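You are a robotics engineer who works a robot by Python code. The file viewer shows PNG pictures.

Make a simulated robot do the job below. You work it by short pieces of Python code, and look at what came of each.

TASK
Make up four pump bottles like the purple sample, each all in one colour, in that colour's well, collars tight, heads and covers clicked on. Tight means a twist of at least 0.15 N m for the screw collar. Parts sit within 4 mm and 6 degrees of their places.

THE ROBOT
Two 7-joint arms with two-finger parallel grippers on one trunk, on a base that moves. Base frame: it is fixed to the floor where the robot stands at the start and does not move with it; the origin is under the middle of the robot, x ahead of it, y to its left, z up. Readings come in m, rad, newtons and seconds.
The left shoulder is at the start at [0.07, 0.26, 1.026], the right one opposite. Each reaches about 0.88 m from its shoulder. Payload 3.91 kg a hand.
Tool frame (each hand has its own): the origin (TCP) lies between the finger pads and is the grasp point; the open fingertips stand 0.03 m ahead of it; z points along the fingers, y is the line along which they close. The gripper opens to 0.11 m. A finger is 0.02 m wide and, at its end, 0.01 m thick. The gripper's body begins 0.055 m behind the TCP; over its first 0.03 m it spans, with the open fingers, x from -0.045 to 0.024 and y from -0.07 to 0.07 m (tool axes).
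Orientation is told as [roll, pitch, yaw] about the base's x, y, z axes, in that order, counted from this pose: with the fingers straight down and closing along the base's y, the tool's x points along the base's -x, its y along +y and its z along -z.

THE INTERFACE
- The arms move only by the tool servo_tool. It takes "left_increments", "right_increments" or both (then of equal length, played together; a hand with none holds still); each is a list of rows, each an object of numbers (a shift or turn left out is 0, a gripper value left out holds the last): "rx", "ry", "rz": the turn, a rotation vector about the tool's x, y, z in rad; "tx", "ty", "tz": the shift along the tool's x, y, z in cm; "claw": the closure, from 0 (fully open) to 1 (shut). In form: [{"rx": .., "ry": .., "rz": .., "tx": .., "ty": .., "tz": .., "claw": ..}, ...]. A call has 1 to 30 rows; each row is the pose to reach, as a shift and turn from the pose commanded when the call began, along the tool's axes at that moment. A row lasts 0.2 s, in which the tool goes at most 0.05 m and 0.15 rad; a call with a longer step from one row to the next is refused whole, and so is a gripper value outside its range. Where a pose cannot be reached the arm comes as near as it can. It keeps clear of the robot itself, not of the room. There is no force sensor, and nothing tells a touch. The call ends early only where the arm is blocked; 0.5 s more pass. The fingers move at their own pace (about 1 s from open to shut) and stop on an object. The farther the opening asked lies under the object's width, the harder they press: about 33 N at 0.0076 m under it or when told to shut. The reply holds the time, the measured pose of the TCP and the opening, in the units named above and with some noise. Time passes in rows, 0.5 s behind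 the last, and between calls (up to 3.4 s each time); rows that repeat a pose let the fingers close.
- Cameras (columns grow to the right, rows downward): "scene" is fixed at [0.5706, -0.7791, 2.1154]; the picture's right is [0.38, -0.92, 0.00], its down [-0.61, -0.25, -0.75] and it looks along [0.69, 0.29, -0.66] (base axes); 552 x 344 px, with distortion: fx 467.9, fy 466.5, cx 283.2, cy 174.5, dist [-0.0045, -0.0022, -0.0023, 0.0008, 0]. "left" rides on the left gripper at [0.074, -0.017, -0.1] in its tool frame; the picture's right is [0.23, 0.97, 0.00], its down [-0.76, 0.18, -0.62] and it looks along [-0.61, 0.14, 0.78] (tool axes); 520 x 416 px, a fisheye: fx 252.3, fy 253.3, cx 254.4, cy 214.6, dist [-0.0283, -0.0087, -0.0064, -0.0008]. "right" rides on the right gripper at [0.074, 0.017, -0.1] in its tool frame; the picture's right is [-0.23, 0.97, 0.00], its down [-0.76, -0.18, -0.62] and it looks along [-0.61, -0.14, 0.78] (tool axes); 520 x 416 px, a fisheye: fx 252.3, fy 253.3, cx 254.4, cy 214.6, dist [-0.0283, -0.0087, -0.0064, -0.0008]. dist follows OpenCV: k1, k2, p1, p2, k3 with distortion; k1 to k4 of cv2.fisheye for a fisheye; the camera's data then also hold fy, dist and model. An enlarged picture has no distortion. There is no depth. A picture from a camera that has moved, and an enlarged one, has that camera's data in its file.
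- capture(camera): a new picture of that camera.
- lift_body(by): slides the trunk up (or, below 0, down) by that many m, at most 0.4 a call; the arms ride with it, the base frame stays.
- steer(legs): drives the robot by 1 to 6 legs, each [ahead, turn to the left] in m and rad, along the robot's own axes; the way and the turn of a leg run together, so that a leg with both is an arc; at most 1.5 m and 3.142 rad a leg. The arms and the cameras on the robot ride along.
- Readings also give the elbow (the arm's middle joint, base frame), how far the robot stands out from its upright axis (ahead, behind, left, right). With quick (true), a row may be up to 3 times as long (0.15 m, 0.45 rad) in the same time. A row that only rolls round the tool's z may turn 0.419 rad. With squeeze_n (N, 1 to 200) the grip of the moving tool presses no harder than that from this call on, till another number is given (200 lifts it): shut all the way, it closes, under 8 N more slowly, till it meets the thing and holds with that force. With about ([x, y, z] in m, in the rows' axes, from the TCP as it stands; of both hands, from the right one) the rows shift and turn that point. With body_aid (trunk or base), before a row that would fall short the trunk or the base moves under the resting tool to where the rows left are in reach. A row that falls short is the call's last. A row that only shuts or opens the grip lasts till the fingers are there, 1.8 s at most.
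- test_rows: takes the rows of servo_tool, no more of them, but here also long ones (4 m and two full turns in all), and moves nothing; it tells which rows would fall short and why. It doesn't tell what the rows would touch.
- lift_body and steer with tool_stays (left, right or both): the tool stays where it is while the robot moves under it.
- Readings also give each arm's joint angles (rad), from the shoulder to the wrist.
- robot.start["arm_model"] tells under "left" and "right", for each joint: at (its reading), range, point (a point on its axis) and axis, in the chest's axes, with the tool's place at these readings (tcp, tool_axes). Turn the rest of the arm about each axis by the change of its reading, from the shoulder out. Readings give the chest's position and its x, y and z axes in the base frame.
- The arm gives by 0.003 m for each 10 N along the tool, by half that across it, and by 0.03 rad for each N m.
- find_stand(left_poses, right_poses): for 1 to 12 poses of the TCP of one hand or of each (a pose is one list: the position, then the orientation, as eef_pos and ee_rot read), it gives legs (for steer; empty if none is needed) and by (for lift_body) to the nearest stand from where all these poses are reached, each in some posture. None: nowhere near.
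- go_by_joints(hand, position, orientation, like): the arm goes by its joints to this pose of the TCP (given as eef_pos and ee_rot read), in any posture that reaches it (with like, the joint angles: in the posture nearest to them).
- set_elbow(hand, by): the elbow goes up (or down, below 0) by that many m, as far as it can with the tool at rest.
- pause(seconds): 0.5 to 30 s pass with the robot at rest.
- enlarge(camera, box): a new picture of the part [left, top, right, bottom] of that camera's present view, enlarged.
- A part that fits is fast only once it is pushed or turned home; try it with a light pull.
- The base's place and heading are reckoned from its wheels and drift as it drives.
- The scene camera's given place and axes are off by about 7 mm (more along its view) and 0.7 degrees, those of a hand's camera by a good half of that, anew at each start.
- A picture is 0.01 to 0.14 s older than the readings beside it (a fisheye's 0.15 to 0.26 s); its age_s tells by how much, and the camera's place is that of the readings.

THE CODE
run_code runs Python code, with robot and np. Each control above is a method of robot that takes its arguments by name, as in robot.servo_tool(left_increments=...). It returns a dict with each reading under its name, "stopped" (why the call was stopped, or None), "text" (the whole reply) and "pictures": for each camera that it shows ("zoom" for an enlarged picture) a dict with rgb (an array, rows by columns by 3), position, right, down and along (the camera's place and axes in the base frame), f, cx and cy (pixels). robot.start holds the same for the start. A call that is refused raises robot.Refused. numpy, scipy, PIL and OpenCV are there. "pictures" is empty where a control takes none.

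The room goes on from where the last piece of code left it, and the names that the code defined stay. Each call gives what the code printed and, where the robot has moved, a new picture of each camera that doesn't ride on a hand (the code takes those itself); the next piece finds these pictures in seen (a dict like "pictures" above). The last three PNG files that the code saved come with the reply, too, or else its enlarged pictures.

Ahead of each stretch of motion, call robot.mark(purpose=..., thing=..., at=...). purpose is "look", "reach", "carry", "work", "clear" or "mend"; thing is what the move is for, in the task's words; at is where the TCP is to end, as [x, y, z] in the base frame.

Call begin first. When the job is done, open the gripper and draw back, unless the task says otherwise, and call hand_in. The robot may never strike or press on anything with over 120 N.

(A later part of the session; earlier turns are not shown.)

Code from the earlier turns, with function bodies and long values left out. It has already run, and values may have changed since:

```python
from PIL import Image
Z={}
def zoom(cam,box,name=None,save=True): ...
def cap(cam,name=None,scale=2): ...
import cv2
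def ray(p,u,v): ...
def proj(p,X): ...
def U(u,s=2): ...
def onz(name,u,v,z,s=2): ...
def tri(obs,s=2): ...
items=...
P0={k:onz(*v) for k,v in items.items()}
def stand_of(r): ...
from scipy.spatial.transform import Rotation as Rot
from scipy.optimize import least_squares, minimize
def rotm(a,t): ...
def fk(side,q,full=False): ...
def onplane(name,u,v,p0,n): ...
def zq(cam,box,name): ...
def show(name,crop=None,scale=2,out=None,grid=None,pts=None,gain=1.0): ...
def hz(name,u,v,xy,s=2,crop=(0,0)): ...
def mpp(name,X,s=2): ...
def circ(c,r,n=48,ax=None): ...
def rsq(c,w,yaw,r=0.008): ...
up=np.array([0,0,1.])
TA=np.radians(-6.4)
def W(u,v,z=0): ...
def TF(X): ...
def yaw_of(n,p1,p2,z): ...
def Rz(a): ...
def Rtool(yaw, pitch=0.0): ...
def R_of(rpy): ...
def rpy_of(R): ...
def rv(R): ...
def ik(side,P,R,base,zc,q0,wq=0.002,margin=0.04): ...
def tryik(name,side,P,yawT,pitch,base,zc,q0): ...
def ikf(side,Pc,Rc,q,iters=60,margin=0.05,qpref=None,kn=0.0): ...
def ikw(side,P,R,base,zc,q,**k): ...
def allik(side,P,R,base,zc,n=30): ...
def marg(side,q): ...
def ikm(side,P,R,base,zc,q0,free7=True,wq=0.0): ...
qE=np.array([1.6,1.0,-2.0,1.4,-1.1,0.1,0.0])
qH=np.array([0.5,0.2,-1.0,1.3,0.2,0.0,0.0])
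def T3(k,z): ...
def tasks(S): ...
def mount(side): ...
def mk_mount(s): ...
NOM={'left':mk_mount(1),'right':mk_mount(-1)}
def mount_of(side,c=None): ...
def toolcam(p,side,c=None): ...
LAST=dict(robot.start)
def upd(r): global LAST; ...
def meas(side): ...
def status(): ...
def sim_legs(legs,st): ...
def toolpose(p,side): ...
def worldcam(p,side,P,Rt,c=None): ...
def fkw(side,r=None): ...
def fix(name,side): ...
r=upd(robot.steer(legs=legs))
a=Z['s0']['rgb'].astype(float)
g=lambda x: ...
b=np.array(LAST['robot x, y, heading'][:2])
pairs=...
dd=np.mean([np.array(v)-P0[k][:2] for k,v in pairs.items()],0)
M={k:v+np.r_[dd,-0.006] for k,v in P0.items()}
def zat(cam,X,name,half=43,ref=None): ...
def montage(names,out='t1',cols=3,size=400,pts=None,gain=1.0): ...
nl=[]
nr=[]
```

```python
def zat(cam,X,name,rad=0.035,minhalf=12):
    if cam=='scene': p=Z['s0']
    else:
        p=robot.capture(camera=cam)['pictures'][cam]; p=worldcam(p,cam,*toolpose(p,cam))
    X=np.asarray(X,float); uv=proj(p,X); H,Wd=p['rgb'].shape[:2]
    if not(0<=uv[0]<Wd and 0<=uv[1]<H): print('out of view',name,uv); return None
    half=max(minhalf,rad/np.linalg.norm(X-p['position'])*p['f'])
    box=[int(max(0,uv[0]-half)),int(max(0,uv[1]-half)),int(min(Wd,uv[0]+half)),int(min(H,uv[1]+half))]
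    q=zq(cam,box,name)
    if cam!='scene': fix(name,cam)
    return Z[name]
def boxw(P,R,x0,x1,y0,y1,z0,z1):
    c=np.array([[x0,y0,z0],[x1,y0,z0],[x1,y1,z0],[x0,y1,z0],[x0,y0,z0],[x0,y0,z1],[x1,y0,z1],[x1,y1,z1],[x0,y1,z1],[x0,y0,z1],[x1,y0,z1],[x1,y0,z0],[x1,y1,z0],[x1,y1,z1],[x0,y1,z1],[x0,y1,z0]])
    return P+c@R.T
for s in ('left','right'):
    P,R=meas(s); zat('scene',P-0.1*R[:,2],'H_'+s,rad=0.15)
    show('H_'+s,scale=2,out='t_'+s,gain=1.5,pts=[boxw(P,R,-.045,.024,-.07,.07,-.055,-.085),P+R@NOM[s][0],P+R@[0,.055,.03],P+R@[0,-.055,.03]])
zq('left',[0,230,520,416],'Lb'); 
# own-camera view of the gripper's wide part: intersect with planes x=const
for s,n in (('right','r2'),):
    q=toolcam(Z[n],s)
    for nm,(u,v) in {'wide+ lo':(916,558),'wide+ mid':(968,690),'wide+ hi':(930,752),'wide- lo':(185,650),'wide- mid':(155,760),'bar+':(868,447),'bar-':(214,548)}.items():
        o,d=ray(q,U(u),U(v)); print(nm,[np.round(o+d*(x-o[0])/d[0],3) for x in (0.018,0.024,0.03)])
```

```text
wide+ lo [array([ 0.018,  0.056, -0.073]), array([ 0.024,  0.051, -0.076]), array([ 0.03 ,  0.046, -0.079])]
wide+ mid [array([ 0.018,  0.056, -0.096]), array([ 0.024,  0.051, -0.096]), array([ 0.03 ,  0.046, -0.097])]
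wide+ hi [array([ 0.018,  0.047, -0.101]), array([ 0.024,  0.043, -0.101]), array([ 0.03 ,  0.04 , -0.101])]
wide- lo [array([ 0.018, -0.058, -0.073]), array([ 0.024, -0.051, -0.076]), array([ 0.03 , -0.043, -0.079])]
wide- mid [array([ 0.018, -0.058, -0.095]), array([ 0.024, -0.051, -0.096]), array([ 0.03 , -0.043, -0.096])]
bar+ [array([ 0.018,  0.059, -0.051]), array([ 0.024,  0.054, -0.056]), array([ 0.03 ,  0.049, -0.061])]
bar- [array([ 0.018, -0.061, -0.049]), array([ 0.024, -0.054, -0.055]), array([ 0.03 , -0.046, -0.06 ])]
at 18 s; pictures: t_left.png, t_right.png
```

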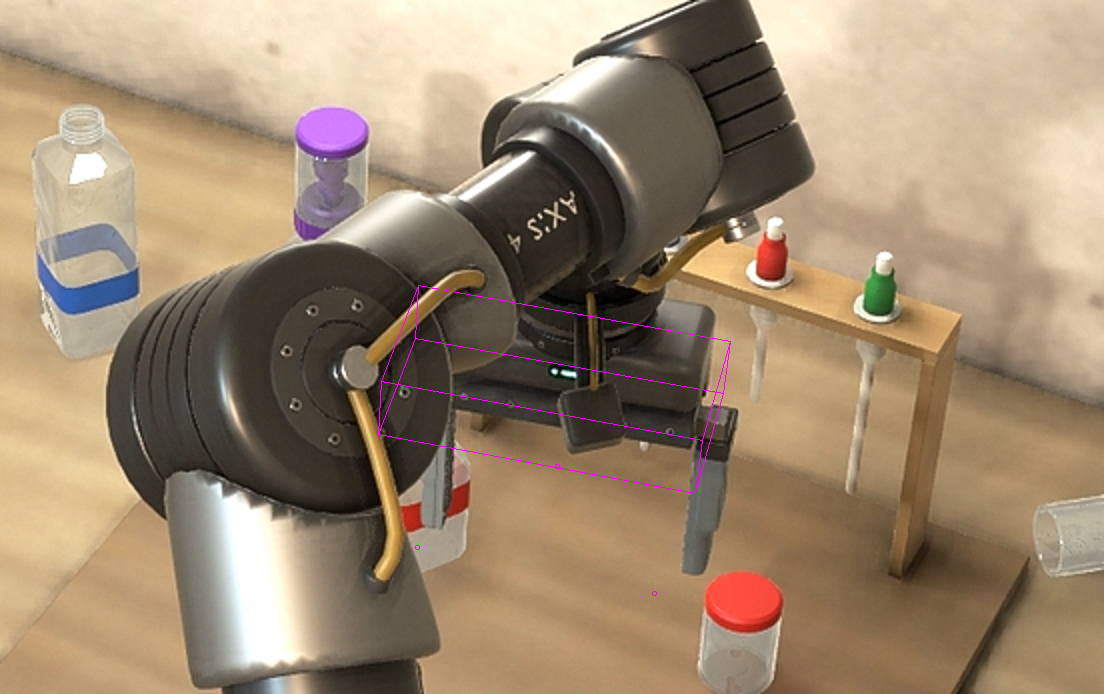

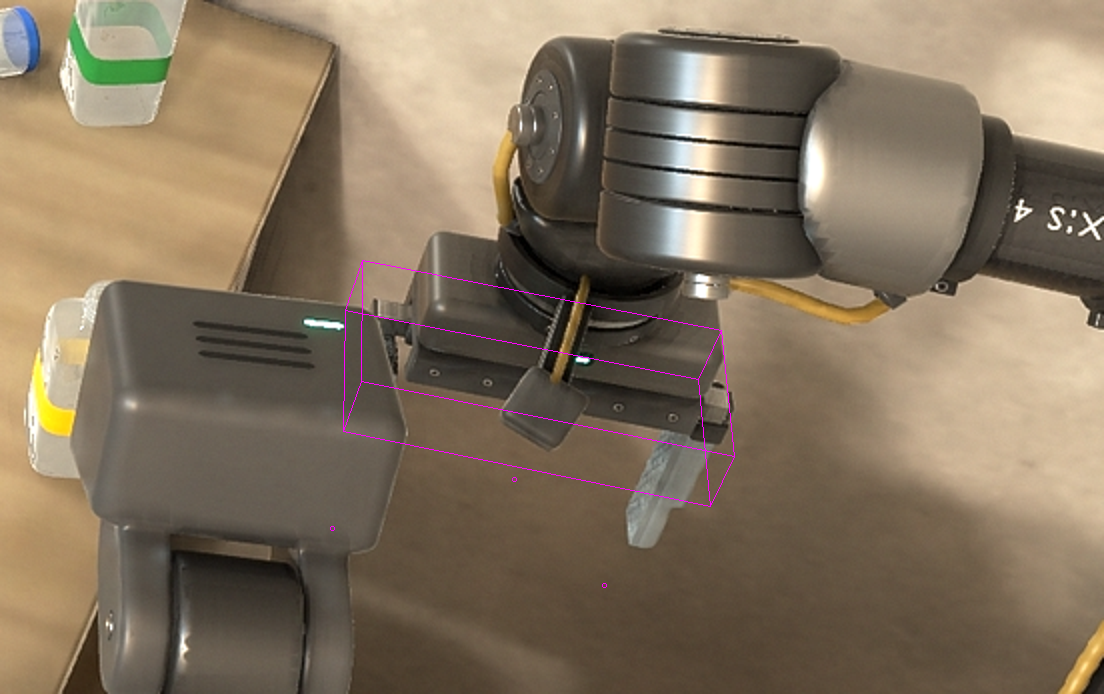

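```python
ZT=0.795; ZB=0.803
# refine map: points seen by the left camera at known heights
Lobs={'c_blue':(427,60,ZB+.023),'c_green':(511,227,ZB+.023),'c_yellow':(200,61,ZT+.023),'c_red':(227,296,ZT+.023),'h_red':(584,138,ZB+.02),'h_blue':(625,86,ZB+.02),'h_green':(239,227,ZT+.02),'h_yellow':(928,349,ZT+.02),'v_red':(360,401,ZB+.051)}
Sobs={k:items[k][:3] for k in Lobs}
Lp={k:onz('l2',*v) for k,v in Lobs.items()}
def scenecam(p,c):
    R=Rot.from_rotvec(c[3:]).as_matrix(); q=dict(p); q.update(position=p['position']+c[:3],right=R@p['right'],down=R@p['down'],along=R@p['along']); return q
def f(c): return np.r_[np.concatenate([(proj(scenecam(Z[n],c),Lp[k])-[U(u),U(v)])*mpp(n,Lp[k],1)/0.002 for k,(n,u,v) in Sobs.items()]),c[:3]/0.015,c[3:]/0.012]
s=least_squares(f,np.zeros(6),x_scale=0.01); SC=s.x; print(SC,np.round(s.fun[:18]*2,1))
def sonz(n,u,v,z,c=None):
    o,d=ray(scenecam(Z[n],SC if c is None else c),U(u),U(v)); return o+d*(z-o[2])/d[2]
M=dict(Lp)
for k,a in {'b_blue':('S_sample',166,371,ZT+.002),'sample':('S_sample',543,459,ZB+.002),'b_red':('b',259,520,ZB+.002),'b_yellow':('e',673,414,ZT+.002),'b_green':('f',602,513,ZT+.002),
 'p_yellow':('S_p_blue',390,243,ZB+.158),'p_blue':('S_p_blue',552,295,ZB+.158),'p_red':('S_p_blue',718,349,ZB+.158),'p_green':('S_p_blue',889,404,ZB+.158),
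 'v_green':('a',745,275,ZT+.051),'v_yellow':('a',962,390,ZT+.051),'v_blue':('f',330,395,ZT+.019),
 'well_red':('c',284,155,ZT+.032),'well_yellow':('c',411,252,ZT+.032),'well_green':('c',543,353,ZT+.032),'well_blue':('c',682,460,ZT+.032)}.items(): M[k]=sonz(*a)
for k,v in M.items(): print(k,v,TF(v)[:2])
print('edge',onz('z2r',355,581,ZT),onz('z2r',1040,592,ZT),onz('z2r',258,955,ZT), 'wall',TF(sonz('sz',386,448,0)))
def T3(k,z): X=M[k].copy(); X[2]=z; return X
Bw=np.array(LAST['robot x, y, heading'])
def tasks(S):
    return [('pY',T3('p_yellow',1.0),35,25),('pYup',T3('p_yellow',1.11),35,25),('pBup',T3('p_blue',1.15),30,25),
    ('cY',T3('c_yellow',.827),0,0),('cB',T3('c_blue',.835),0,0),('cR',T3('c_red',.827),0,0),('hB',T3('h_blue',.835),0,0),('hY',T3('h_yellow',.827),0,0),
    ('vR',T3('v_red',.86),0,0),('bR',T3('b_red',.87),0,0),('bG',T3('b_green',.9),32,25),('bB',T3('b_blue',.90),54,65),('vB',T3('v_blue',.83),0,30),
    ('Shi',W(*S,1.13),-20,25),('Slo',W(*S,.905),0,0),('Smid',W(*S,1.05),0,0)]
S=(0.235,0.04)
print(' '*12,*[f'{t[0]:>5s}' for t in tasks(S)],' hold')
for h in (-15,-22,-30):
  for zc in (1.1,1.18,1.25,1.32):
    base=[Bw[0],Bw[1],TA+np.radians(h)]
    row=[ikm('left',P,Rtool(TA+np.radians(y),np.radians(p)),base,zc,qE)[1] for n,P,y,p in tasks(S)]
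    row.append(ikm('right',W(*S,0.857),Rtool(TA+np.radians(26),np.radians(85)),base,zc,qH)[1])
    print(f'{h:4d} {zc:6.2f} ',*[f'{x:5.2f}' for x in row])
```

```text
[-0.026   0.0002  0.0102  0.0085  0.0072 -0.0057] [-0.5  0.2  0.9 -0.6 -1.9 -0.1  0.3  0.  -0.4  1.1  0.   1.1  0.7 -0.9 -1.6 -0.5  2.3 -0.1]
c_blue [ 1.6231 -0.5467  0.826 ] [0.0796 0.2642]
c_green [ 1.7175 -0.4598  0.826 ] [0.1637 0.3611]
c_yellow [ 1.6403 -0.7198  0.818 ] [0.1159 0.0941]
c_red [ 1.8295 -0.6617  0.818 ] [0.2975 0.173 ]
h_red [ 1.643  -0.4363  0.823 ] [0.087  0.3762]
h_blue [ 1.5982 -0.4251  0.823 ] [0.0412 0.3823]
h_green [ 1.77   -0.6573  0.815 ] [0.2378 0.1706]
h_yellow [ 1.6482 -0.0251  0.815 ] [0.0463 0.7853]
v_red [ 1.8691 -0.5283  0.854 ] [0.322  0.3099]
b_blue [ 2.0125 -0.0904  0.797 ] [0.4157 0.7611]
sample [ 2.0076 -0.2432  0.805 ] [0.4278 0.6087]
b_red [ 1.9    -0.3318  0.805 ] [0.3308 0.5086]
b_yellow [ 1.7534 -0.7897  0.797 ] [0.2362 0.0373]
b_green [ 2.0298 -0.7591  0.797 ] [0.5074 0.0984]
p_yellow [ 2.0176 -0.3732  0.961 ] [0.4522 0.4806]
p_blue [ 2.01  -0.433  0.961] [0.4514 0.4203]
p_red [ 2.0021 -0.4929  0.961 ] [0.4501 0.3599]
p_green [ 1.9944 -0.553   0.961 ] [0.4492 0.2993]
v_green [ 2.1306 -0.28    0.846 ] [0.5541 0.5858]
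v_yellow [ 2.0933 -0.3795  0.846 ] [0.5282 0.4828]
v_blue [ 2.0301 -0.6838  0.814 ] [0.4993 0.1734]
well_red [1.9379 0.288  0.827 ] [0.2993 1.1288]
well_yellow [1.9025 0.2099 0.827 ] [0.2729 1.0473]
well_green [1.8674 0.1323 0.827 ] [0.2466 0.9662]
well_blue [1.8317 0.054  0.827 ] [0.2198 0.8845]
edge [ 1.5146 -0.8004  0.795 ] [ 1.5779 -0.3117  0.795 ] [ 1.8844 -0.8433  0.795 ] wall [ 0.6174 -0.0061  0.    ]
                pY  pYup  pBup    cY    cB    cR    hB    hY    vR    bR    bG    bB    vB   Shi   Slo  Smid  hold
 -15   1.10   0.21 -0.57 -0.41  0.08 -0.02  0.30  0.15  0.38  0.20  0.09  0.27  0.08  0.54  0.31  0.35  0.30  0.21
 -15   1.18   0.31  0.12  0.12  0.20  0.12  0.37  0.25 -0.47  0.30  0.25  0.34 -0.53  0.64  0.31  0.37  0.34  0.20
 -15   1.25   0.42  0.26  0.20  0.35  0.27  0.44  0.38 -0.51  0.40  0.29  0.34 -1.22  0.68  0.24  0.40  0.36  0.16
 -15   1.32   0.45  0.36  0.29  0.46  0.46  0.51  0.55 -1.45  0.49  0.12 -0.01 -2.08  0.42  0.22  0.43  0.37  0.02
 -22   1.10   0.14 -0.34 -0.12 -0.04 -0.03  0.25  0.14  0.14  0.10  0.03  0.26  0.17  0.52  0.21  0.30  0.24  0.11
 -22   1.18   0.26  0.10  0.05  0.09  0.08  0.35  0.24 -0.80  0.25  0.21  0.33 -0.38  0.64  0.19  0.34  0.28  0.10
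 -22   1.25   0.39  0.20  0.13  0.26  0.23  0.44  0.37 -1.80  0.39  0.40  0.40 -1.06  0.76  0.12  0.37  0.31  0.04
 -22   1.32   0.53  0.31  0.23  0.45  0.41  0.53  0.53 -1.37  0.52  0.31  0.47 -1.92  0.66  0.10  0.42  0.33 -0.14
 -30   1.10   0.03 -0.17 -0.14 -0.17 -2.08  0.14  0.16 -0.27 -0.14 -0.13  0.22  0.22  0.49  0.07  0.22  0.14 -0.01
 -30   1.18   0.15 -0.00 -0.08 -0.01  0.05  0.30 -2.61 -1.31  0.13  0.13  0.30 -0.34  0.65  0.07  0.28  0.19 -0.03
 -30   1.25   0.33  0.08 -0.02  0.17  0.20  0.44  0.37 -2.00  0.37  0.41  0.39 -1.04  0.79 -0.02  0.34  0.23 -0.10
 -30   1.32   0.53  0.22  0.09  0.37  0.38  0.57  0.12 -2.72  0.56  0.43  0.48 -1.91  0.84 -0.03  0.41  0.27 -0.51
at 18 s; pictures: none, as the robot has not moved
```

```python
robot.mark(purpose='reach',thing='the yellow bottle and its pump',at=[1.83,-0.74,1.05])
r=upd(robot.steer(legs=[[0.0,-0.485]])); status()
if not r['stopped']:
    r=upd(robot.lift_body(by=0.225,tool_stays='both')); status()
cap('left','l3'); cap('right','r3'); fix('l3','left'); fix('r3','right');
```

```text
t 21.8 base [1.1922, -0.8481, -0.39] table frame [-0.3151 -0.0833] -15.9 chest z 1.0259
left [ 1.8202 -0.7625  1.0523] [ 0.001 -0.001 -0.395] w 0.1101 q [ 2.47  0.42 -2.33  1.4  -1.47  0.83  2.27] elb [0.09 0.21 1.29]
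right [ 1.4644 -1.1207  1.0723] [ 0.001  0.002 -0.394] w 0.1097 q [ 2.46  0.44 -1.56  2.11 -1.46  0.89 -2.99] elb [-0.14 -0.54  1.3 ]
t 25.5 base [1.1922, -0.848, -0.389] table frame [-0.3151 -0.0832] -15.9 chest z 1.2482
left [ 1.8185 -0.7633  1.0511] [-0.001 -0.001 -0.391] w 0.1101 q [ 2.09  0.6  -2.26  1.72 -1.14  0.37  2.62] elb [0.16 0.25 1.39]
right [ 1.4646 -1.1225  1.0707] [ 0.001  0.002 -0.391] w 0.1097 q [ 1.98  0.4  -1.71  2.44 -1.29  0.26 -2.66] elb [-0.03 -0.56  1.39]
at 26 s; pictures: scene, l3.png, r3.png
```

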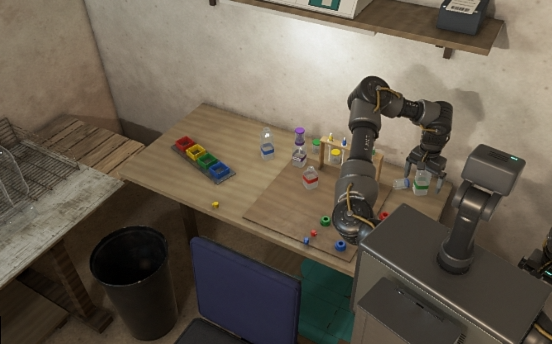

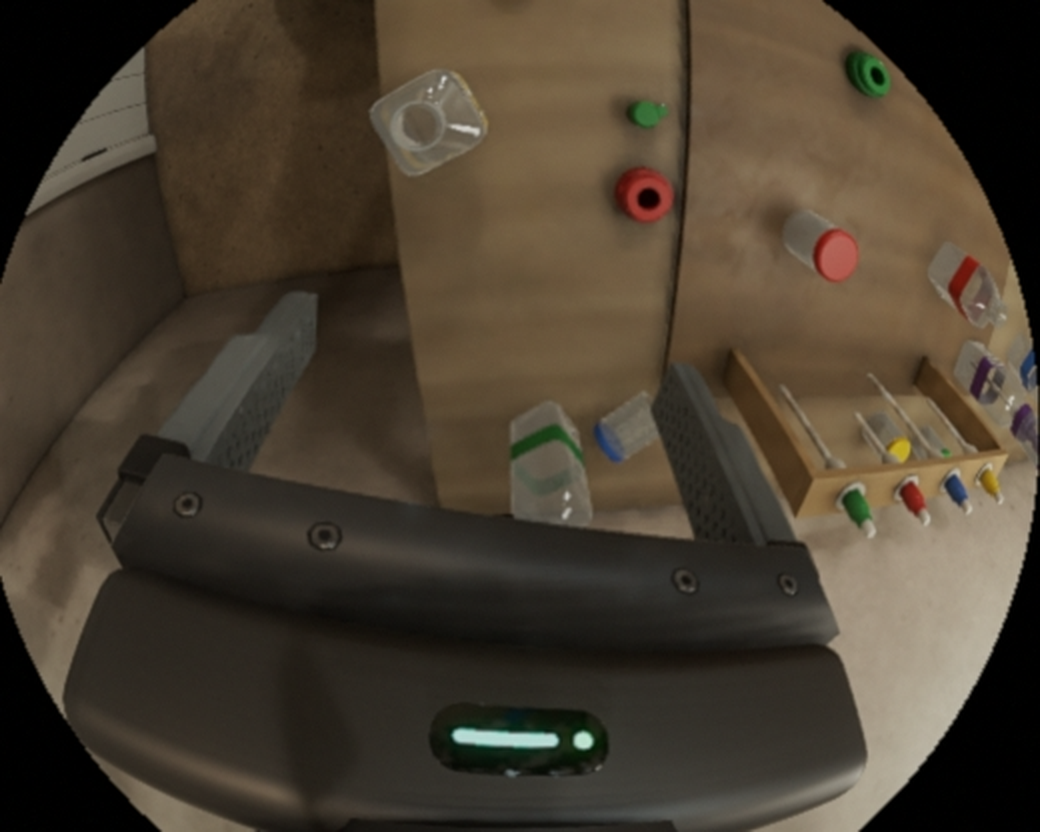

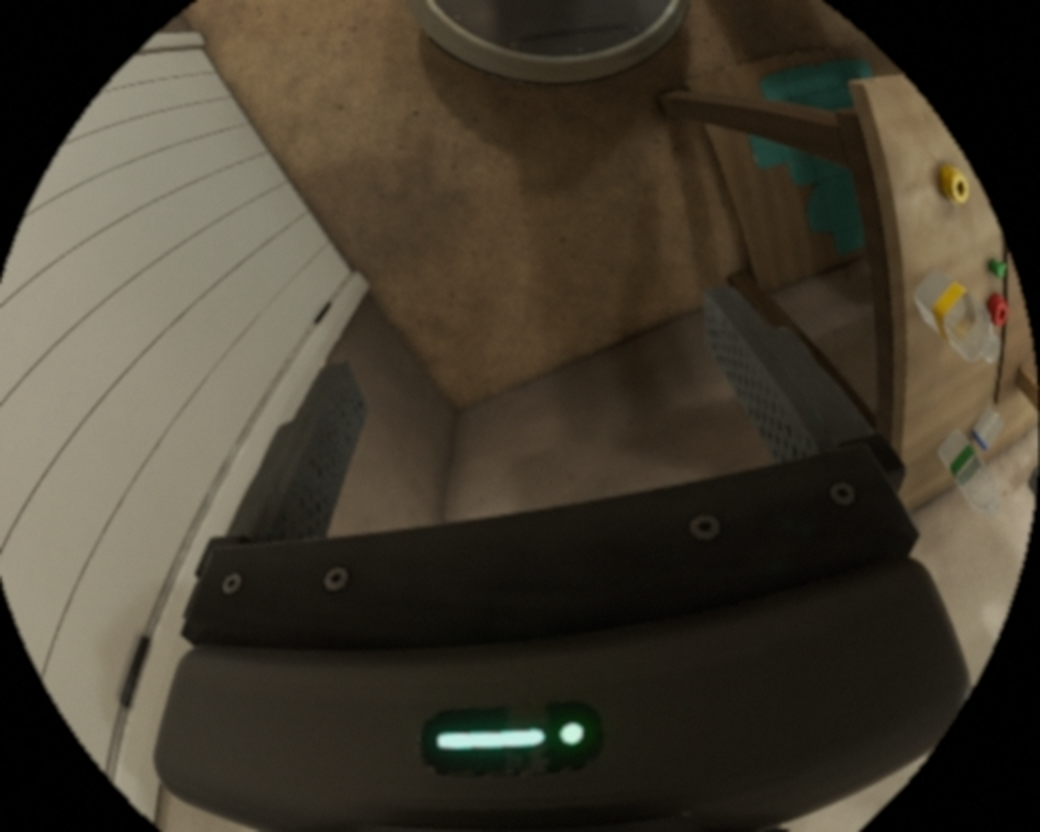

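```python
zat('left',M['b_yellow']+[0,0,0.09],'L3_by',rad=0.045); zat('right',M['b_yellow']+[0,0,0.06],'R3_by',rad=0.07)
for k in ('c_red','h_green','c_green','v_red','v_blue'): zat('left',M[k],'L3_'+k,rad=0.04)
zat('left',M['b_green']+[0,0,0.07],'L3_bg',rad=0.07)
zat('left',M['p_green']+[0,0,0.01],'L3_pg',rad=0.03); zat('left',M['p_blue']+[0,0,0.01],'L3_pb',rad=0.06)
zat('left',M['b_red']+[0,0,0.045],'L3_br',rad=0.05); zat('left',M['sample']+[0,0,0.15],'L3_s',rad=0.04)
for k in ('c_red','c_yellow'): zat('right',M[k],'R3_'+k,rad=0.04)
names=['L3_by','R3_by','L3_c_red','L3_h_green','L3_c_green','L3_v_red','L3_v_blue','L3_bg','L3_pg','L3_pb','L3_br','L3_s','R3_c_red','R3_c_yellow']
pts=[circ(M[k],0.0086) for k in M if k[:2]=='c_']+[circ(M[k],0.009) for k in M if k[:2]=='h_']+[circ(M[k],0.012) for k in M if k[:2]=='p_']+[circ(M['v_red'],0.0195),circ(T3('b_yellow',ZT+0.113),0.012)]
montage(names[:12],'t1',cols=4,size=390,pts=pts,gain=1.3)
show('L3_by',scale=2,out='t2',gain=1.3);
```

```text
at 26 s; pictures: t1.png, t2.png
```

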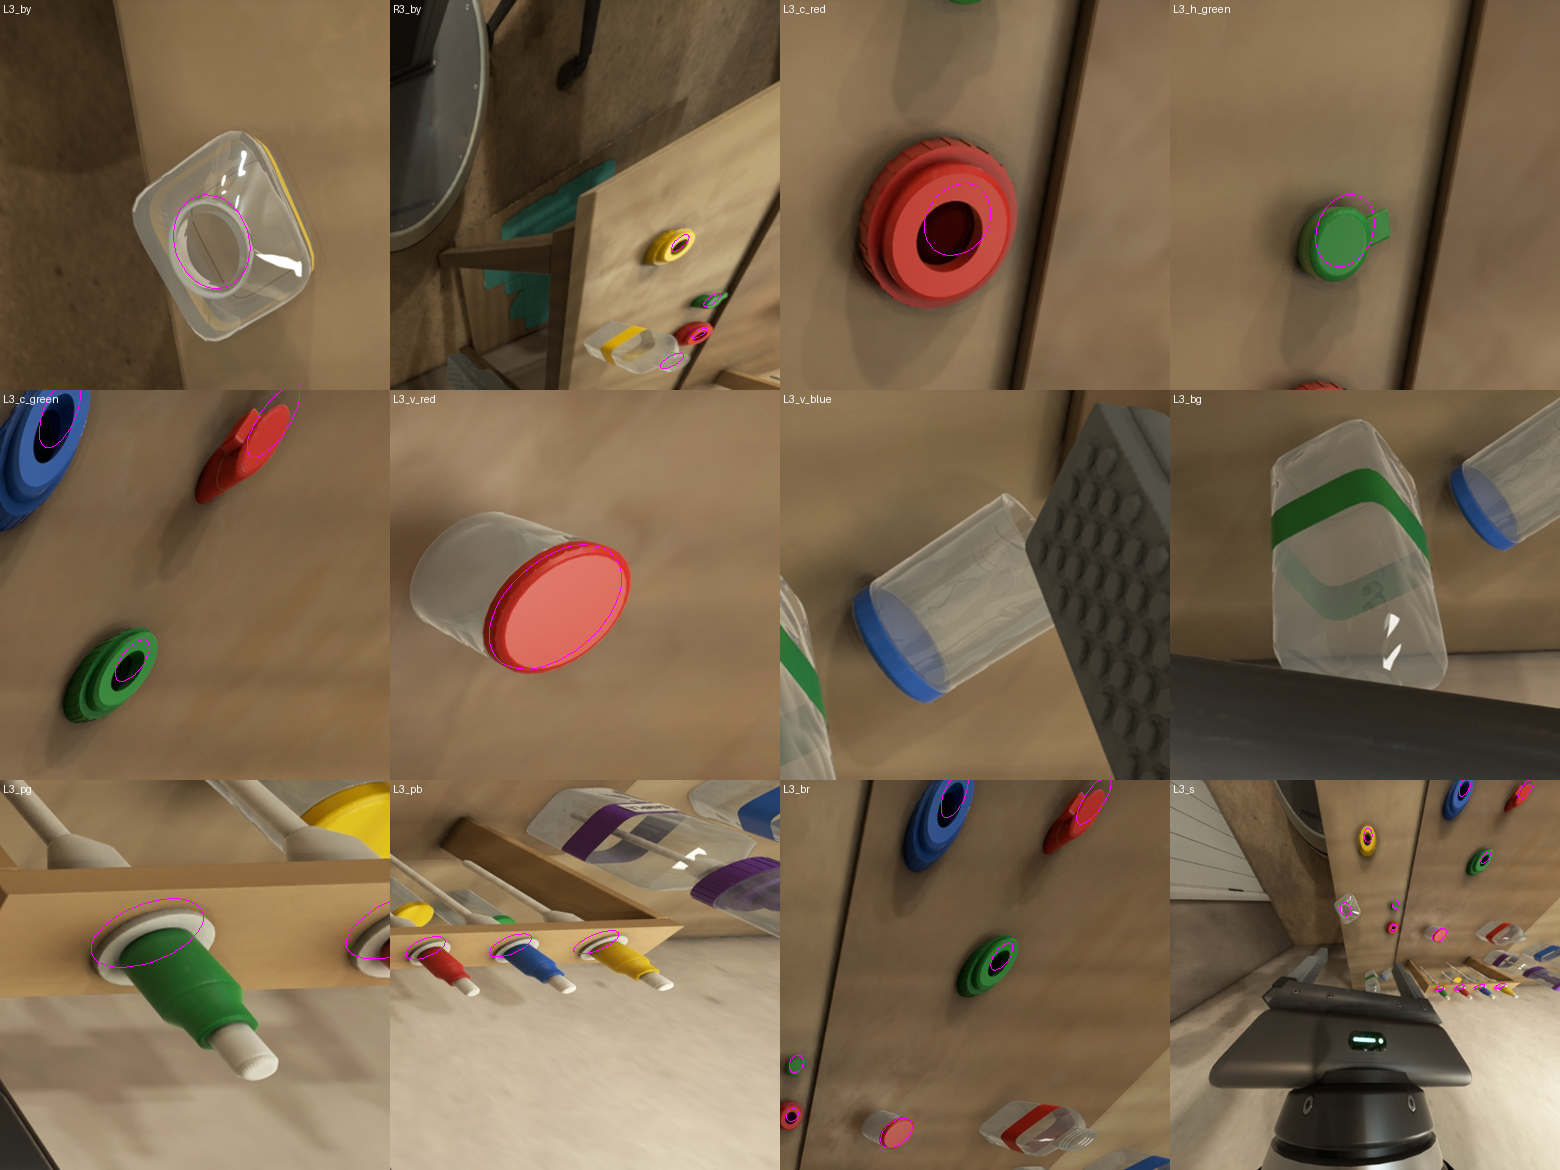

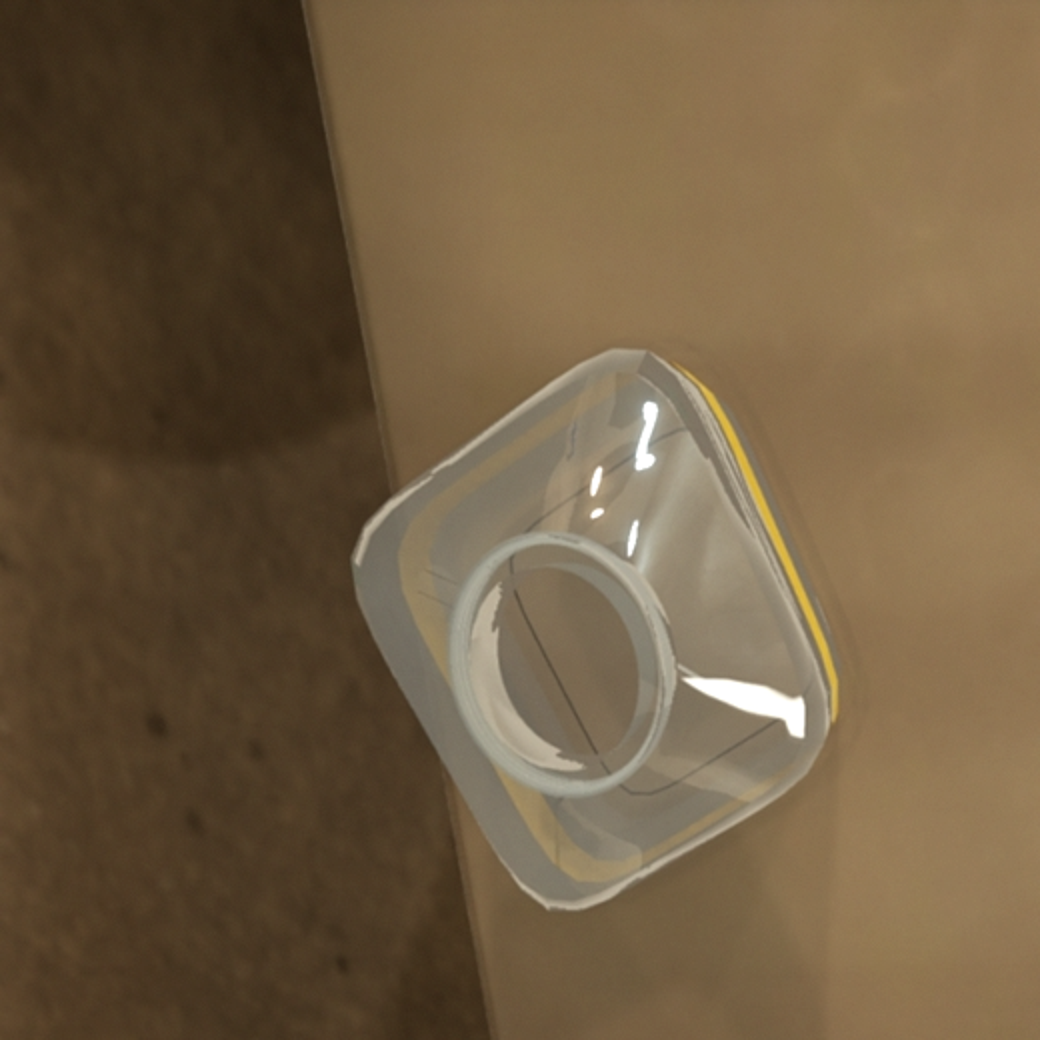

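```python
from PIL import ImageDraw
def plane_view(name,c,e1,e2,half,px=600,gain=1.3,grid=0.01,over=None):
    """resample a picture onto the plane through c spanned by e1 (right) and e2 (up)"""
    p=Z[name]; t=(np.arange(px)+0.5)/px*2*half-half
    X=np.asarray(c)+t[None,:,None]*np.asarray(e1)+(-t)[:,None,None]*np.asarray(e2)
    uv=proj(p,X).astype(np.float32); a=cv2.remap(p['rgb'],uv[...,0],uv[...,1],cv2.INTER_CUBIC)
    im=Image.fromarray(np.clip(a*gain,0,255).astype(np.uint8)); d=ImageDraw.Draw(im)
    if grid:
        n=int(half/grid)
        for i in range(-n,n+1):
            for j in range(-n,n+1):
                x=(i*grid+half)/(2*half)*px-0.5; y=(half-j*grid)/(2*half)*px-0.5; L=6 if (i==0 or j==0) else 2
                d.line([x-L,y,x+L,y],fill=(0,255,255)); d.line([x,y-L,x,y+L],fill=(0,255,255))
    if over is not None:
        nrm=np.cross(e1,e2); o=p['position']
        for Xs in over:
            Xs=np.atleast_2d(Xs); dd=Xs-o; Y=o+dd*(((np.asarray(c)-o)@nrm)/(dd@nrm))[:,None]-c
            xy=np.c_[(Y@e1+half)/(2*half)*px-0.5,(half-Y@e2)/(2*half)*px-0.5]
            if len(xy)==1: d.ellipse([xy[0,0]-2,xy[0,1]-2,xy[0,0]+2,xy[0,1]+2],outline=(255,0,255))
            else: d.line([tuple(x) for x in xy],fill=(255,0,255))
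    d.text((3,3),name)
    return im
def top(name,c,half=0.03,**k): return plane_view(name,c,np.array([1.,0,0]),np.array([0,1.,0]),half,**k)
def side_axes(name,c):
    d=np.asarray(c)-Z[name]['position']; d[2]=0; d/=np.linalg.norm(d); return np.cross(d,up),d
def side(name,c,half=0.03,**k): return plane_view(name,c,side_axes(name,c)[0],up,half,**k)
def tile(ims,out='t1',cols=None):
    cols=cols or len(ims); w,h=ims[0].size; rows=(len(ims)+cols-1)//cols; im=Image.new('RGB',(w*cols,h*rows))
    for i,a in enumerate(ims): im.paste(a,((i%cols)*w,(i//cols)*h))
    im.save(out+'.png')
N=onz('L3_by',558,668,ZT+0.113); print(N, M['b_yellow'])
e=[onz('L3_by',u,v,ZT+0.085) for u,v in [(400,492),(580,364),(375,640),(505,865),(640,880),(770,803)]]
for i in (0,2,4): d=e[i+1]-e[i]; print(np.degrees(np.arctan2(d[1],d[0]))%90)
d=e[1]-e[0]; d/=np.linalg.norm(d); print('width',np.cross(d,e[4]-e[0]))
yawY=np.radians(20)
ov=[circ(N,0.012),circ(N,0.0098)]+[rsq([N[0],N[1],ZT+z],0.047,yawY) for z in (0,0.04,0.06,0.085)]
tile([top('L3_by',N,0.035,over=ov),side('R3_by',[N[0],N[1],ZT+0.06],0.07,over=ov)],'t1')
tile([side('L3_pg',M['p_green']+[0,0,0.015],0.025,grid=0.005),side('L3_bg',M['b_green']+[0,0,0.06],0.07)],'t2')
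base=LAST['robot x, y, heading']; zc=LAST['chest position'][2]
def Rhold(yaw,pitch): return Rtool(yaw,pitch)@Rz(np.pi)
for q0 in (qH,np.array(LAST['right_joint angles']),np.array([0.5,0.2,-0.3,1.3,0.2,0.0,0.0])):
    q,m,pts=ikm('right',[N[0],N[1],ZT+0.073],Rhold(yawY,np.radians(85)),base,zc,q0); print(np.round(q,2),m,TF(pts[3]),TF(pts[4]))
for yw in (-70,-30,10,60,110,150):
    q,m,pts=ikm('left',[N[0],N[1],0.95],Rtool(np.radians(yw)),base,zc,np.array(LAST['left_joint angles'])); print(yw,np.round(q,2),round(m,2),TF(pts[3]))
```

```text
[ 1.755  -0.7912  0.908 ] [ 1.7534 -0.7897  0.797 ]
16.679753001306523
17.077041680881187
16.288922875458297
width [ 0.      0.     -0.0498]
[ 0.6  -0.24 -1.62  1.07  0.66 -0.32  3.78] 0.15710028214449534 [-0.0924 -0.2913  0.95  ] [ 0.0076 -0.0947  0.8714]
[ 0.72 -0.25 -1.85  1.05  0.75 -0.44 -8.58] 0.14733984300599628 [-0.0643 -0.2968  0.9725] [ 0.0153 -0.1025  0.8687]
[ 0.6  -0.24 -1.62  1.07  0.66 -0.32  3.78] 0.1571002695447252 [-0.0924 -0.2913  0.95  ] [ 0.0076 -0.0947  0.8714]
-70 [ 1.85  0.58 -2.16  1.89 -1.09  0.09  2.  ] 0.38 [0.1842 0.2398 1.3221]
-30 [ 1.85  0.58 -2.16  1.89 -1.09  0.09  2.7 ] 0.38 [0.1842 0.2398 1.3221]
10 [ 1.85  0.58 -2.16  1.89 -1.09  0.09  3.39] 0.38 [0.1842 0.2398 1.3221]
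60 [ 1.85  0.58 -2.16  1.89 -1.09  0.09  4.27] 0.38 [0.1842 0.2398 1.3221]
110 [ 1.85  0.58 -2.16  1.89 -1.09  0.09  5.14] 0.38 [0.1842 0.2398 1.3221]
150 [ 1.85  0.58 -2.16  1.89 -1.09  0.09  5.84] 0.38 [0.1842 0.2398 1.3221]
at 26 s; pictures: t1.png, t2.png
```

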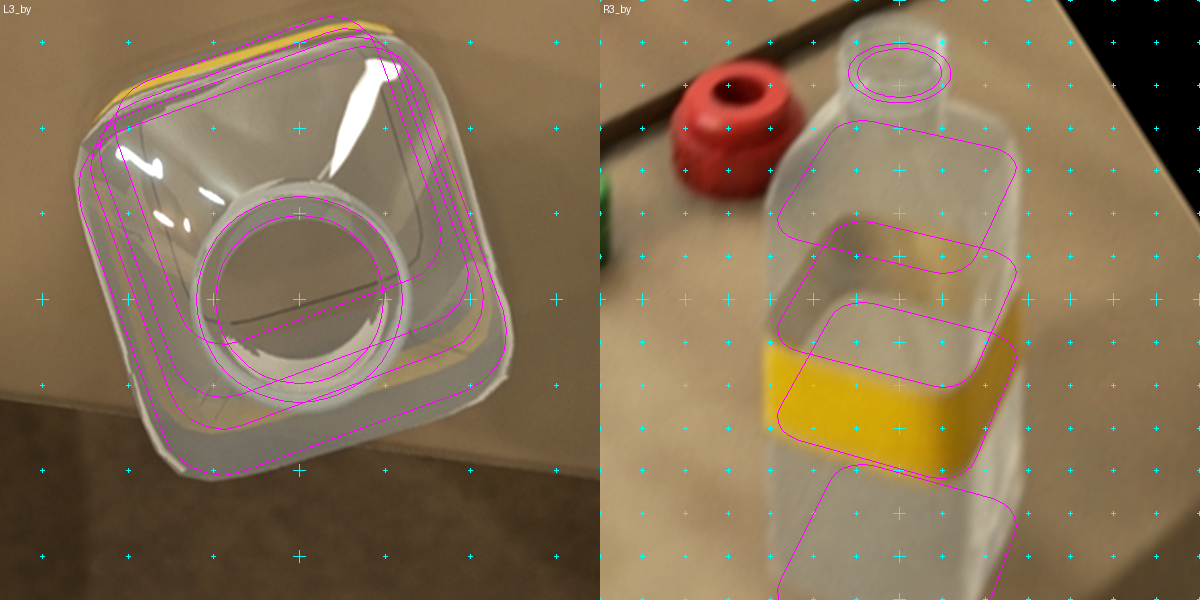

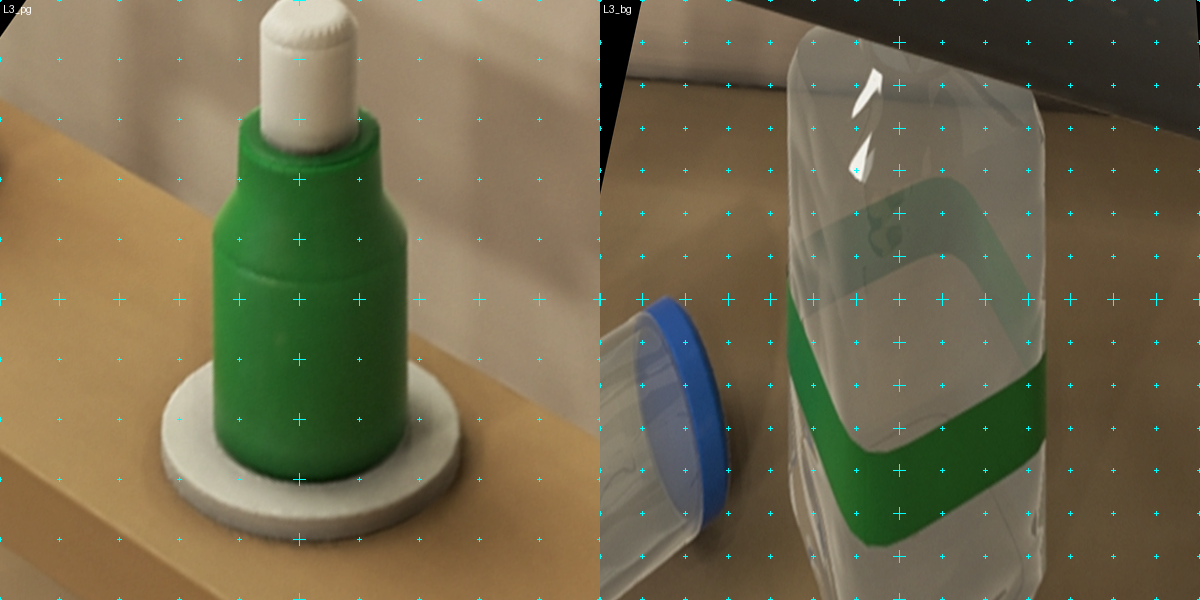

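```python
# ---------- world model for clearance checks
OB={}
def ob_box(name,c,half,yaw=TA): OB[name]=('box',np.array(c,float),np.array(half,float),yaw)
def ob_cyl(name,xy,r,z0,z1): OB[name]=('cyl',np.array([xy[0],xy[1],(z0+z1)/2]),np.array([r,(z1-z0)/2]),0)
def sdf(o,X):
    k,c,h,yaw=o; d=X-c
    if k=='box': q=np.abs(d@Rz(yaw))-h
    else: q=np.c_[np.hypot(d[:,0],d[:,1])-h[0],np.abs(d[:,2])-h[1]]
    return np.linalg.norm(np.maximum(q,0),axis=1)+np.minimum(q.max(1),0)
HB={'red':0.092,'yellow':0.116,'green':0.134,'blue':0.152}
YAW={'red':np.radians(52),'yellow':np.radians(16.7),'green':np.radians(24),'blue':np.radians(47)}
def ob_bottle(col,xy,z0,yaw,extra=0.0):
    H=HB[col]; ob_box('b_'+col,[xy[0],xy[1],z0+(H-0.02)/2],[0.025,0.025,(H-0.02)/2],yaw); ob_cyl('n_'+col,xy,0.02 if extra else 0.013,z0+H-0.02,z0+H+extra)
def build_world():
    ob_box('table',W(0.31,0.64,ZT-0.02),[0.31,0.64,0.02]); ob_box('board',W(0.26,0.43,ZB-0.004),[0.22,0.225,0.004])
    ob_box('wall',W(0.72,0.3,1.2),[0.1,1.5,1.2]); ob_box('shelf',W(0.51,0.55,1.465),[0.12,0.56,0.035])
    ob_box('chair',W(-0.17,0.50,0.68),[0.05,0.22,0.21])
    c=(M['p_yellow']+M['p_green'])/2; ry=np.arctan2(*(M['p_yellow']-M['p_green'])[[1,0]])-np.pi/2; e=Rz(ry)[:,1]
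    ob_box('plank',[c[0],c[1],0.957],[0.017,0.132,0.005],ry)
    for s in (1,-1): ob_box('post%d'%s,np.r_[(c+s*0.126*e)[:2],0.88],[0.017,0.005,0.078],ry)
    ob_cyl('sample',M['sample'],0.031,ZB,ZB+0.115); ob_cyl('sample_top',M['sample'],0.021,ZB,ZB+0.183)
    for col in HB:
        ob_bottle(col,M['b_'+col],M['b_'+col][2]-0.002,YAW[col]); ob_cyl('p_'+col,M['p_'+col],0.008,0.96,1.0)
        for t,r,h in (('c',0.021,0.023),('h',0.012,0.02),('v',0.02,0.051)):
            X=M[t+'_'+col]
            if t+col=='vblue': ob_cyl('v_blue',X,0.03,ZT,ZT+0.04)
            else: ob_cyl(t+'_'+col,X,r,X[2]-h,X[2])
    ob_box('wells',(M['well_red']+M['well_blue'])/2-[0,0,0.016],[0.17,0.035,0.016],np.radians(66))
build_world()
def boxpts(x0,x1,y0,y1,z0,z1,st=0.012):
    g=[np.linspace(a,b,max(2,int(abs(b-a)/st)+2)) for a,b in ((x0,x1),(y0,y1),(z0,z1))]
    G=np.stack(np.meshgrid(*g,indexing='ij'),-1); m=np.ones(G.shape[:3],bool); m[1:-1,1:-1,1:-1]=False; return G[m]
def handpts(side,w):
    s=1 if side=='left' else -1; parts={}
    f=np.vstack([boxpts(-.01,.01,w/2,w/2+.01,0.005,.03),boxpts(-.01,.01,w/2,w/2+.017,-.055,0.005)])
    parts['finger']=np.vstack([f,f*[1,-1,1]])
    parts['body']=boxpts(-.045,.024,-max(.06,w/2+.015),max(.06,w/2+.015),-.1,-.055)
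    parts['flange']=np.vstack([circ([0,0,z],0.04,16) for z in (-.11,-.13,-.15)])
    parts['cam']=np.vstack([boxpts(.06,.098,-.017*s-.017,-.017*s+.017,-.128,-.088),boxpts(.03,.08,-.015,.015,-.14,-.12)])
    return parts
def armspheres(pts):
    return [(pts[5],0.055),(pts[4],0.075),((pts[4]+pts[3])/2,0.055),(pts[3],0.075),((pts[1]+pts[3])/2,0.055)]
def other_obs(side):
    o='right' if side=='left' else 'left'; P,R=meas(o); X=np.vstack(list(handpts(o,LAST[o+'_width']).values()))@R.T+P
    Rb=np.array(LAST['chest axes']).T; pts=fk(o,np.array(LAST[o+'_joint angles']),True)[2]@Rb.T+LAST['chest position']
    return X,armspheres(pts)
from scipy.spatial import cKDTree
def clear(side,poses,ignore=(),thr=0.02,arm=True,base=None,zc=None,q0=None,other=True,verbose=True):
    """poses: (P,R,w). prints the nearest approaches"""
    base=LAST['robot x, y, heading'] if base is None else base; zc=LAST['chest position'][2] if zc is None else zc
    q=np.array(LAST[side+'_joint angles']) if q0 is None else np.array(q0); res={}; mm=(9,0); j7=[]
    if other: OX,OS=other_obs(side); tree=cKDTree(OX)
    for i,(P,R,w) in enumerate(poses):
        groups=[(k,v@R.T+P,0) for k,v in handpts(side,w).items()]
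        if arm and (i%2==0 or i==len(poses)-1):
            q,m,pts=ikm(side,P,R,base,zc,q,wq=0.05); mm=min(mm,(round(m,2),i)); j7.append(q[6])
            groups+=[(nm,c[None],r) for nm,(c,r) in zip(('j6','j5','fore','elbow','upper'),armspheres(pts))]
        for k,X,r in groups:
            ds={n:sdf(o,X).min()-r for n,o in OB.items() if n not in ignore}
            if other:
                ds['otherhand']=tree.query(X)[0].min()-r; ds['otherarm']=min(np.linalg.norm(X-c,axis=1).min()-rr for c,rr in OS)-r
            for n,d in ds.items():
                if d<thr and d<res.get((k,n),(9,0))[0]: res[(k,n)]=(round(float(d),3),i)
    if verbose: print(side,'n',len(poses),'margin',mm,'j7',(np.round([j7[0],min(j7),max(j7),j7[-1]],2) if j7 else ''),'near:',{f'{a}-{b}':v for (a,b),v in sorted(res.items(),key=lambda x:x[1])})
    return q
# ---------- rows
CMD={}; WID={'left':0.11,'right':0.11}
def resync(side):
    P,R=meas(side); P2,R2=fkw(side); CMD[side]=((P+P2)/2,Rot.from_rotvec(rv(R2@R.T)/2).as_matrix()@R)
def path(side,wps,start=None,w0=None,vmax=0.22,wmax=0.68,acc=0.55):
    """wps: dicts P,R,w,v(speed limit on the way to it),b(blend radius at it),turn(extra signed yaw path). -> list of (P,R,w) at 0.2 s"""
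    P,R=start or CMD[side]; w=WID[side] if w0 is None else w0; nodes=[(P,R,w,0,vmax)]
    for a in wps:
        P=np.array(a.get('P',P),float); R=a.get('R',R); w=a.get('w',w); nodes.append((P,R,w,a.get('b',0.03),a.get('v',vmax)))
    L=[max(np.linalg.norm(b[0]-a[0]),0.3*np.linalg.norm(rv(b[1]@a[1].T)),1e-4) for a,b in zip(nodes,nodes[1:])]
    def at(i,t):
        a,b=nodes[i],nodes[i+1]; return a[0]+t*(b[0]-a[0]),Rot.from_rotvec(t*rv(b[1]@a[1].T)).as_matrix()@a[1],a[2]+t*(b[2]-a[2])
    def mix(A,B,t): return A[0]+t*(B[0]-A[0]),Rot.from_rotvec(t*rv(B[1]@A[1].T)).as_matrix()@A[1],A[2]+t*(B[2]-A[2])
    n=len(L); S=[]; V=[]
    bl=[0]+[min(nodes[i][3],0.5*L[i-1] if i>1 else 0.8*L[0],0.5*L[i] if i<n-1 else 0.8*L[i]) for i in range(1,n)]+[0]
    for i in range(n):
        t0=bl[i]/L[i]; t1=1-bl[i+1]/L[i]
        for t in np.linspace(t0,t1,max(3,int(L[i]*(t1-t0)/0.002)+2)): S.append(at(i,t)); V.append(nodes[i+1][4])
        if i<n-1 and bl[i+1]>0:
            A=at(i,t1); B=nodes[i+1][:3]; C=at(i+1,bl[i+1]/L[i+1])
            for t in np.linspace(0,1,24)[1:-1]: S.append(mix(mix(A,B,t),mix(B,C,t),t)); V.append(nodes[i+1][4]*(1-t)+nodes[i+2][4]*t)
    ds=np.array([max(np.linalg.norm(b[0]-a[0]),vmax/wmax*np.linalg.norm(rv(b[1]@a[1].T)),1e-7) for a,b in zip(S,S[1:])])
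    v=np.array(V,float); v[0]=v[-1]=0.012
    for i in range(1,len(v)): v[i]=min(v[i],np.sqrt(v[i-1]**2+2*acc*ds[i-1]))
    for i in range(len(v)-2,-1,-1): v[i]=min(v[i],np.sqrt(v[i+1]**2+2*acc*ds[i]))
    T=np.r_[0,np.cumsum(ds/((v[1:]+v[:-1])/2))]; N=max(1,int(np.ceil(T[-1]/0.2))); out=[]
    for t in np.linspace(0,T[-1],N+1)[1:]:
        j=min(np.searchsorted(T,t,'right')-1,len(S)-2); out.append(mix(S[j],S[j+1],min(1,(t-T[j])/(T[j+1]-T[j]))))
    return out
def rows_of(side,poses):
    P0_,R0=CMD[side]; rows=[]
    for P,R,w in poses:
        t=100*R0.T@(P-P0_); r=rv(R0.T@R)
        rows.append(dict(tx=float(t[0]),ty=float(t[1]),tz=float(t[2]),rx=float(r[0]),ry=float(r[1]),rz=float(r[2]),claw=float(np.clip(1-w/0.11,0,1))))
    return rows
def padto(p,n): return list(p)+[p[-1]]*(n-len(p))
def test(left=None,right=None):
    n=max(len(p) for p in (left,right) if p); st=int(np.ceil(n/30)); a={}
    for s,p in (('left',left),('right',right)):
        if p: p=padto(p,n); a[s+'_increments']=rows_of(s,p[::-1][::st][::-1])
    print('test:',robot.test_rows(**a)['text'])
def run(left=None,right=None,quiet=False,**kw):
    n=max(len(p) for p in (left,right) if p); ch=int(np.ceil(n/np.ceil(n/30)))
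    for i in range(0,n,ch):
        a={}; end={}
        for s,p in (('left',left),('right',right)):
            if p: seg=padto(p,n)[i:i+ch]; a[s+'_increments']=rows_of(s,seg); end[s]=seg[-1]
        r=upd(robot.servo_tool(**a,**kw))
        for s,e in end.items(): CMD[s]=(e[0].copy(),e[1].copy()); WID[s]=e[2]
        if r['stopped']:
            print(r['text'])
            for s in end: resync(s)
            raise RuntimeError('stopped')
    if not quiet:
        for s in end:
            P,R=meas(s); print(s,'t',r['t'],'P',P,'err mm',np.round(1000*(P-CMD[s][0]),1),'fk',np.round(1000*(fkw(s)[0]-CMD[s][0]),1),'rot mrad',np.round(1000*rv(R@CMD[s][1].T),0),'w',r[s+'_width'],'q',np.round(r[s+'_joint angles'],2),'zc',r['chest position'][2])
    return r
resync('left'); resync('right')
yawY=YAW['yellow']; BY=np.array([1.755,-0.7908,ZT])
RH=Rhold(yawY,np.radians(85)); PH=BY+[0,0,HB['yellow']-0.042]
pre=PH-0.085*RH[:,2]
qt,m,_=ikm('right',pre,RH,base,zc,qH); qt[6]=(qt[6]+np.pi)%(2*np.pi)-np.pi; print(qt,m)
q0=np.array(LAST['right_joint angles']); Rb=np.array(LAST['chest axes']).T
jp=[]
for t in np.linspace(0,1,21)[1:]:
    p,T=fk('right',q0+t*(qt-q0)); jp.append((Rb@p+LAST['chest position'],Rb@T,0.11))
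for p in jp[1::2]: print(TF(p[0]),np.round(p[1][:,2],2))
clear('right',jp,thr=0.03); test(right=jp)
```

```text
[ 0.3967 -0.1039 -1.5492  1.4419  0.7983 -0.3705 -2.858 ] 0.2971229220253045
[-0.0129 -0.2396  1.0425] [-0.07  0.28 -0.96]
[-0.0104 -0.1572  1.031 ] [-0.11  0.54 -0.83]
[-0.0006 -0.0839  1.0323] [-0.09  0.76 -0.65]
[ 0.0193 -0.0241  1.0399] [-0.02  0.9  -0.43]
[0.0493 0.0191 1.0462] [ 0.11  0.97 -0.21]
[0.0859 0.0445 1.0437] [ 0.3   0.95 -0.04]
[0.1232 0.0526 1.0265] [0.5  0.86 0.07]
[0.1535 0.0458 0.9918] [0.7  0.71 0.1 ]
[0.1685 0.0275 0.9403] [0.86 0.51 0.04]
[0.1612 0.0022 0.8763] [ 0.95  0.28 -0.09]
right n 20 margin (np.float64(0.12), 0) j7 [-2.68 -2.86 -2.68 -2.86] near: {'finger-b_yellow': (0.025, 18)}
test: every row is in reach
at 26 s; pictures: scene
```

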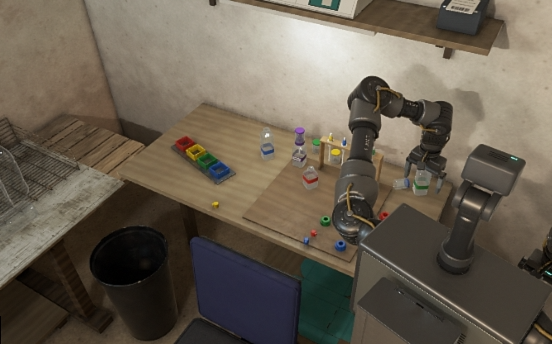

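```python
pr=path('right',[dict(P=pre-0.03*RH[:,2]+[0,0,0.015],R=RH,w=0.085,b=0.06),dict(P=pre)])
clear('right',pr,thr=0.03); test(right=pr)
for p in pr[1::3]: print(TF(p[0]),np.round(p[1][:,2],2))
for col in HB: M['p_'+col]=M['p_'+col]+[0,0,0.002]
RP=Rtool(TA+np.radians(30),np.radians(25))
def pump_tcp(F,R): return np.array(F)+[0,0,0.0115]-0.0245*R[:,2]
PP=pump_tcp(M['p_yellow'],RP); preP=PP-0.03*RP[:,2]+[0,0,0.015]
pl=path('left',[dict(P=preP-0.04*RP[:,2]+[0,0,0.01],R=RP,w=0.036,b=0.05),dict(P=preP)])
clear('left',pl,thr=0.03); test(left=pl); print(len(pl),len(pr))
```

```text
right n 22 margin (np.float64(0.09), 0) j7 [-2.66 -3.04 -2.28 -2.86] near: {}
test: every row is in reach
[-0.0054 -0.308   1.0609] [ 0.01  0.1  -0.99]
[ 0.0169 -0.2595  1.0339] [ 0.09  0.36 -0.93]
[ 0.0392 -0.2111  1.0069] [ 0.24  0.56 -0.79]
[ 0.0615 -0.1627  0.9799] [ 0.43  0.66 -0.62]
[ 0.0838 -0.1143  0.9529] [ 0.63  0.65 -0.42]
[ 0.1061 -0.0659  0.926 ] [ 0.81  0.54 -0.24]
[ 0.1286 -0.0174  0.8988] [ 0.94  0.33 -0.11]
left n 12 margin (np.float64(0.2), 6) j7 [2.61 2.25 2.61 2.25] near: {'finger-p_yellow': (0.017, 11), 'finger-p_blue': (0.02, 11)}
test: every row is in reach
12 22
at 26 s; pictures: scene
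```

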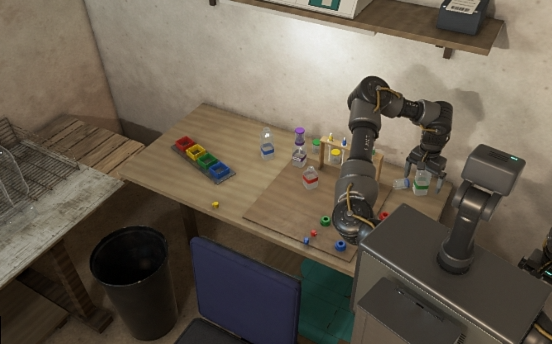

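```python
pl=path('left',[dict(P=preP-0.04*RP[:,2]+[0,0,0.01],R=RP,w=0.036,b=0.05),dict(P=preP)],vmax=0.14,wmax=0.5)
robot.mark(purpose='reach',thing='the yellow pump, and the yellow bottle to hold it',at=[float(x) for x in PP])
run(left=pl,right=pr); status()
cap('left','l4'); cap('right','r4'); fix('l4','left'); fix('r4','right')
zat('left',M['p_yellow']+[0,0,0.015],'L4_py',rad=0.03); zat('right',PH+[0,0,0.0],'R4_by',rad=0.06)
tile([side('L4_py',M['p_yellow']+[0,0,0.015],0.025,grid=0.005,over=[circ(M['p_yellow'],0.0125),circ(M['p_yellow']+[0,0,.035],0.004)]),side('R4_by',BY+[0,0,0.07],0.06,over=[circ(BY+[0,0,HB['yellow']],0.012)]+[rsq(BY+[0,0,z],0.049,yawY) for z in (0,0.04,0.06)])],'t1')
```

```text
left t 30.5 P [ 1.9972 -0.3813  1.0403] err mm [0.8 1.2 1.4] fk [-1.3  1.4  0.9] rot mrad [ 2. -3. -1.] w 0.0355 q [ 1.9   1.09 -2.11  0.95 -1.11 -0.01  2.26] zc 1.2496
right t 30.5 P [ 1.6734 -0.8144  0.8791] err mm [-0.5  0.7  2.7] fk [-1.1  1.   2.4] rot mrad [-0.  0. -3.] w 0.0857 q [ 0.42 -0.11 -1.59  1.44  0.83 -0.39 -2.84] zc 1.2496
t 30.5 base [1.1921, -0.848, -0.389] table frame [-0.3152 -0.0833] -15.9 chest z 1.2496
left [ 1.9972 -0.3813  1.0403] [ 0.001 -0.44   0.41 ] w 0.0355 q [ 1.9   1.09 -2.11  0.95 -1.11 -0.01  2.26] elb [0.1  0.41 1.3 ]
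right [ 1.6734 -0.8144  0.8791] [ 0.001  1.483 -2.852] w 0.0857 q [ 0.42 -0.11 -1.59  1.44  0.83 -0.39 -2.84] elb [-0.15 -0.33  0.91]
at 31 s; pictures: scene, l4.png, r4.png, t1.png
```

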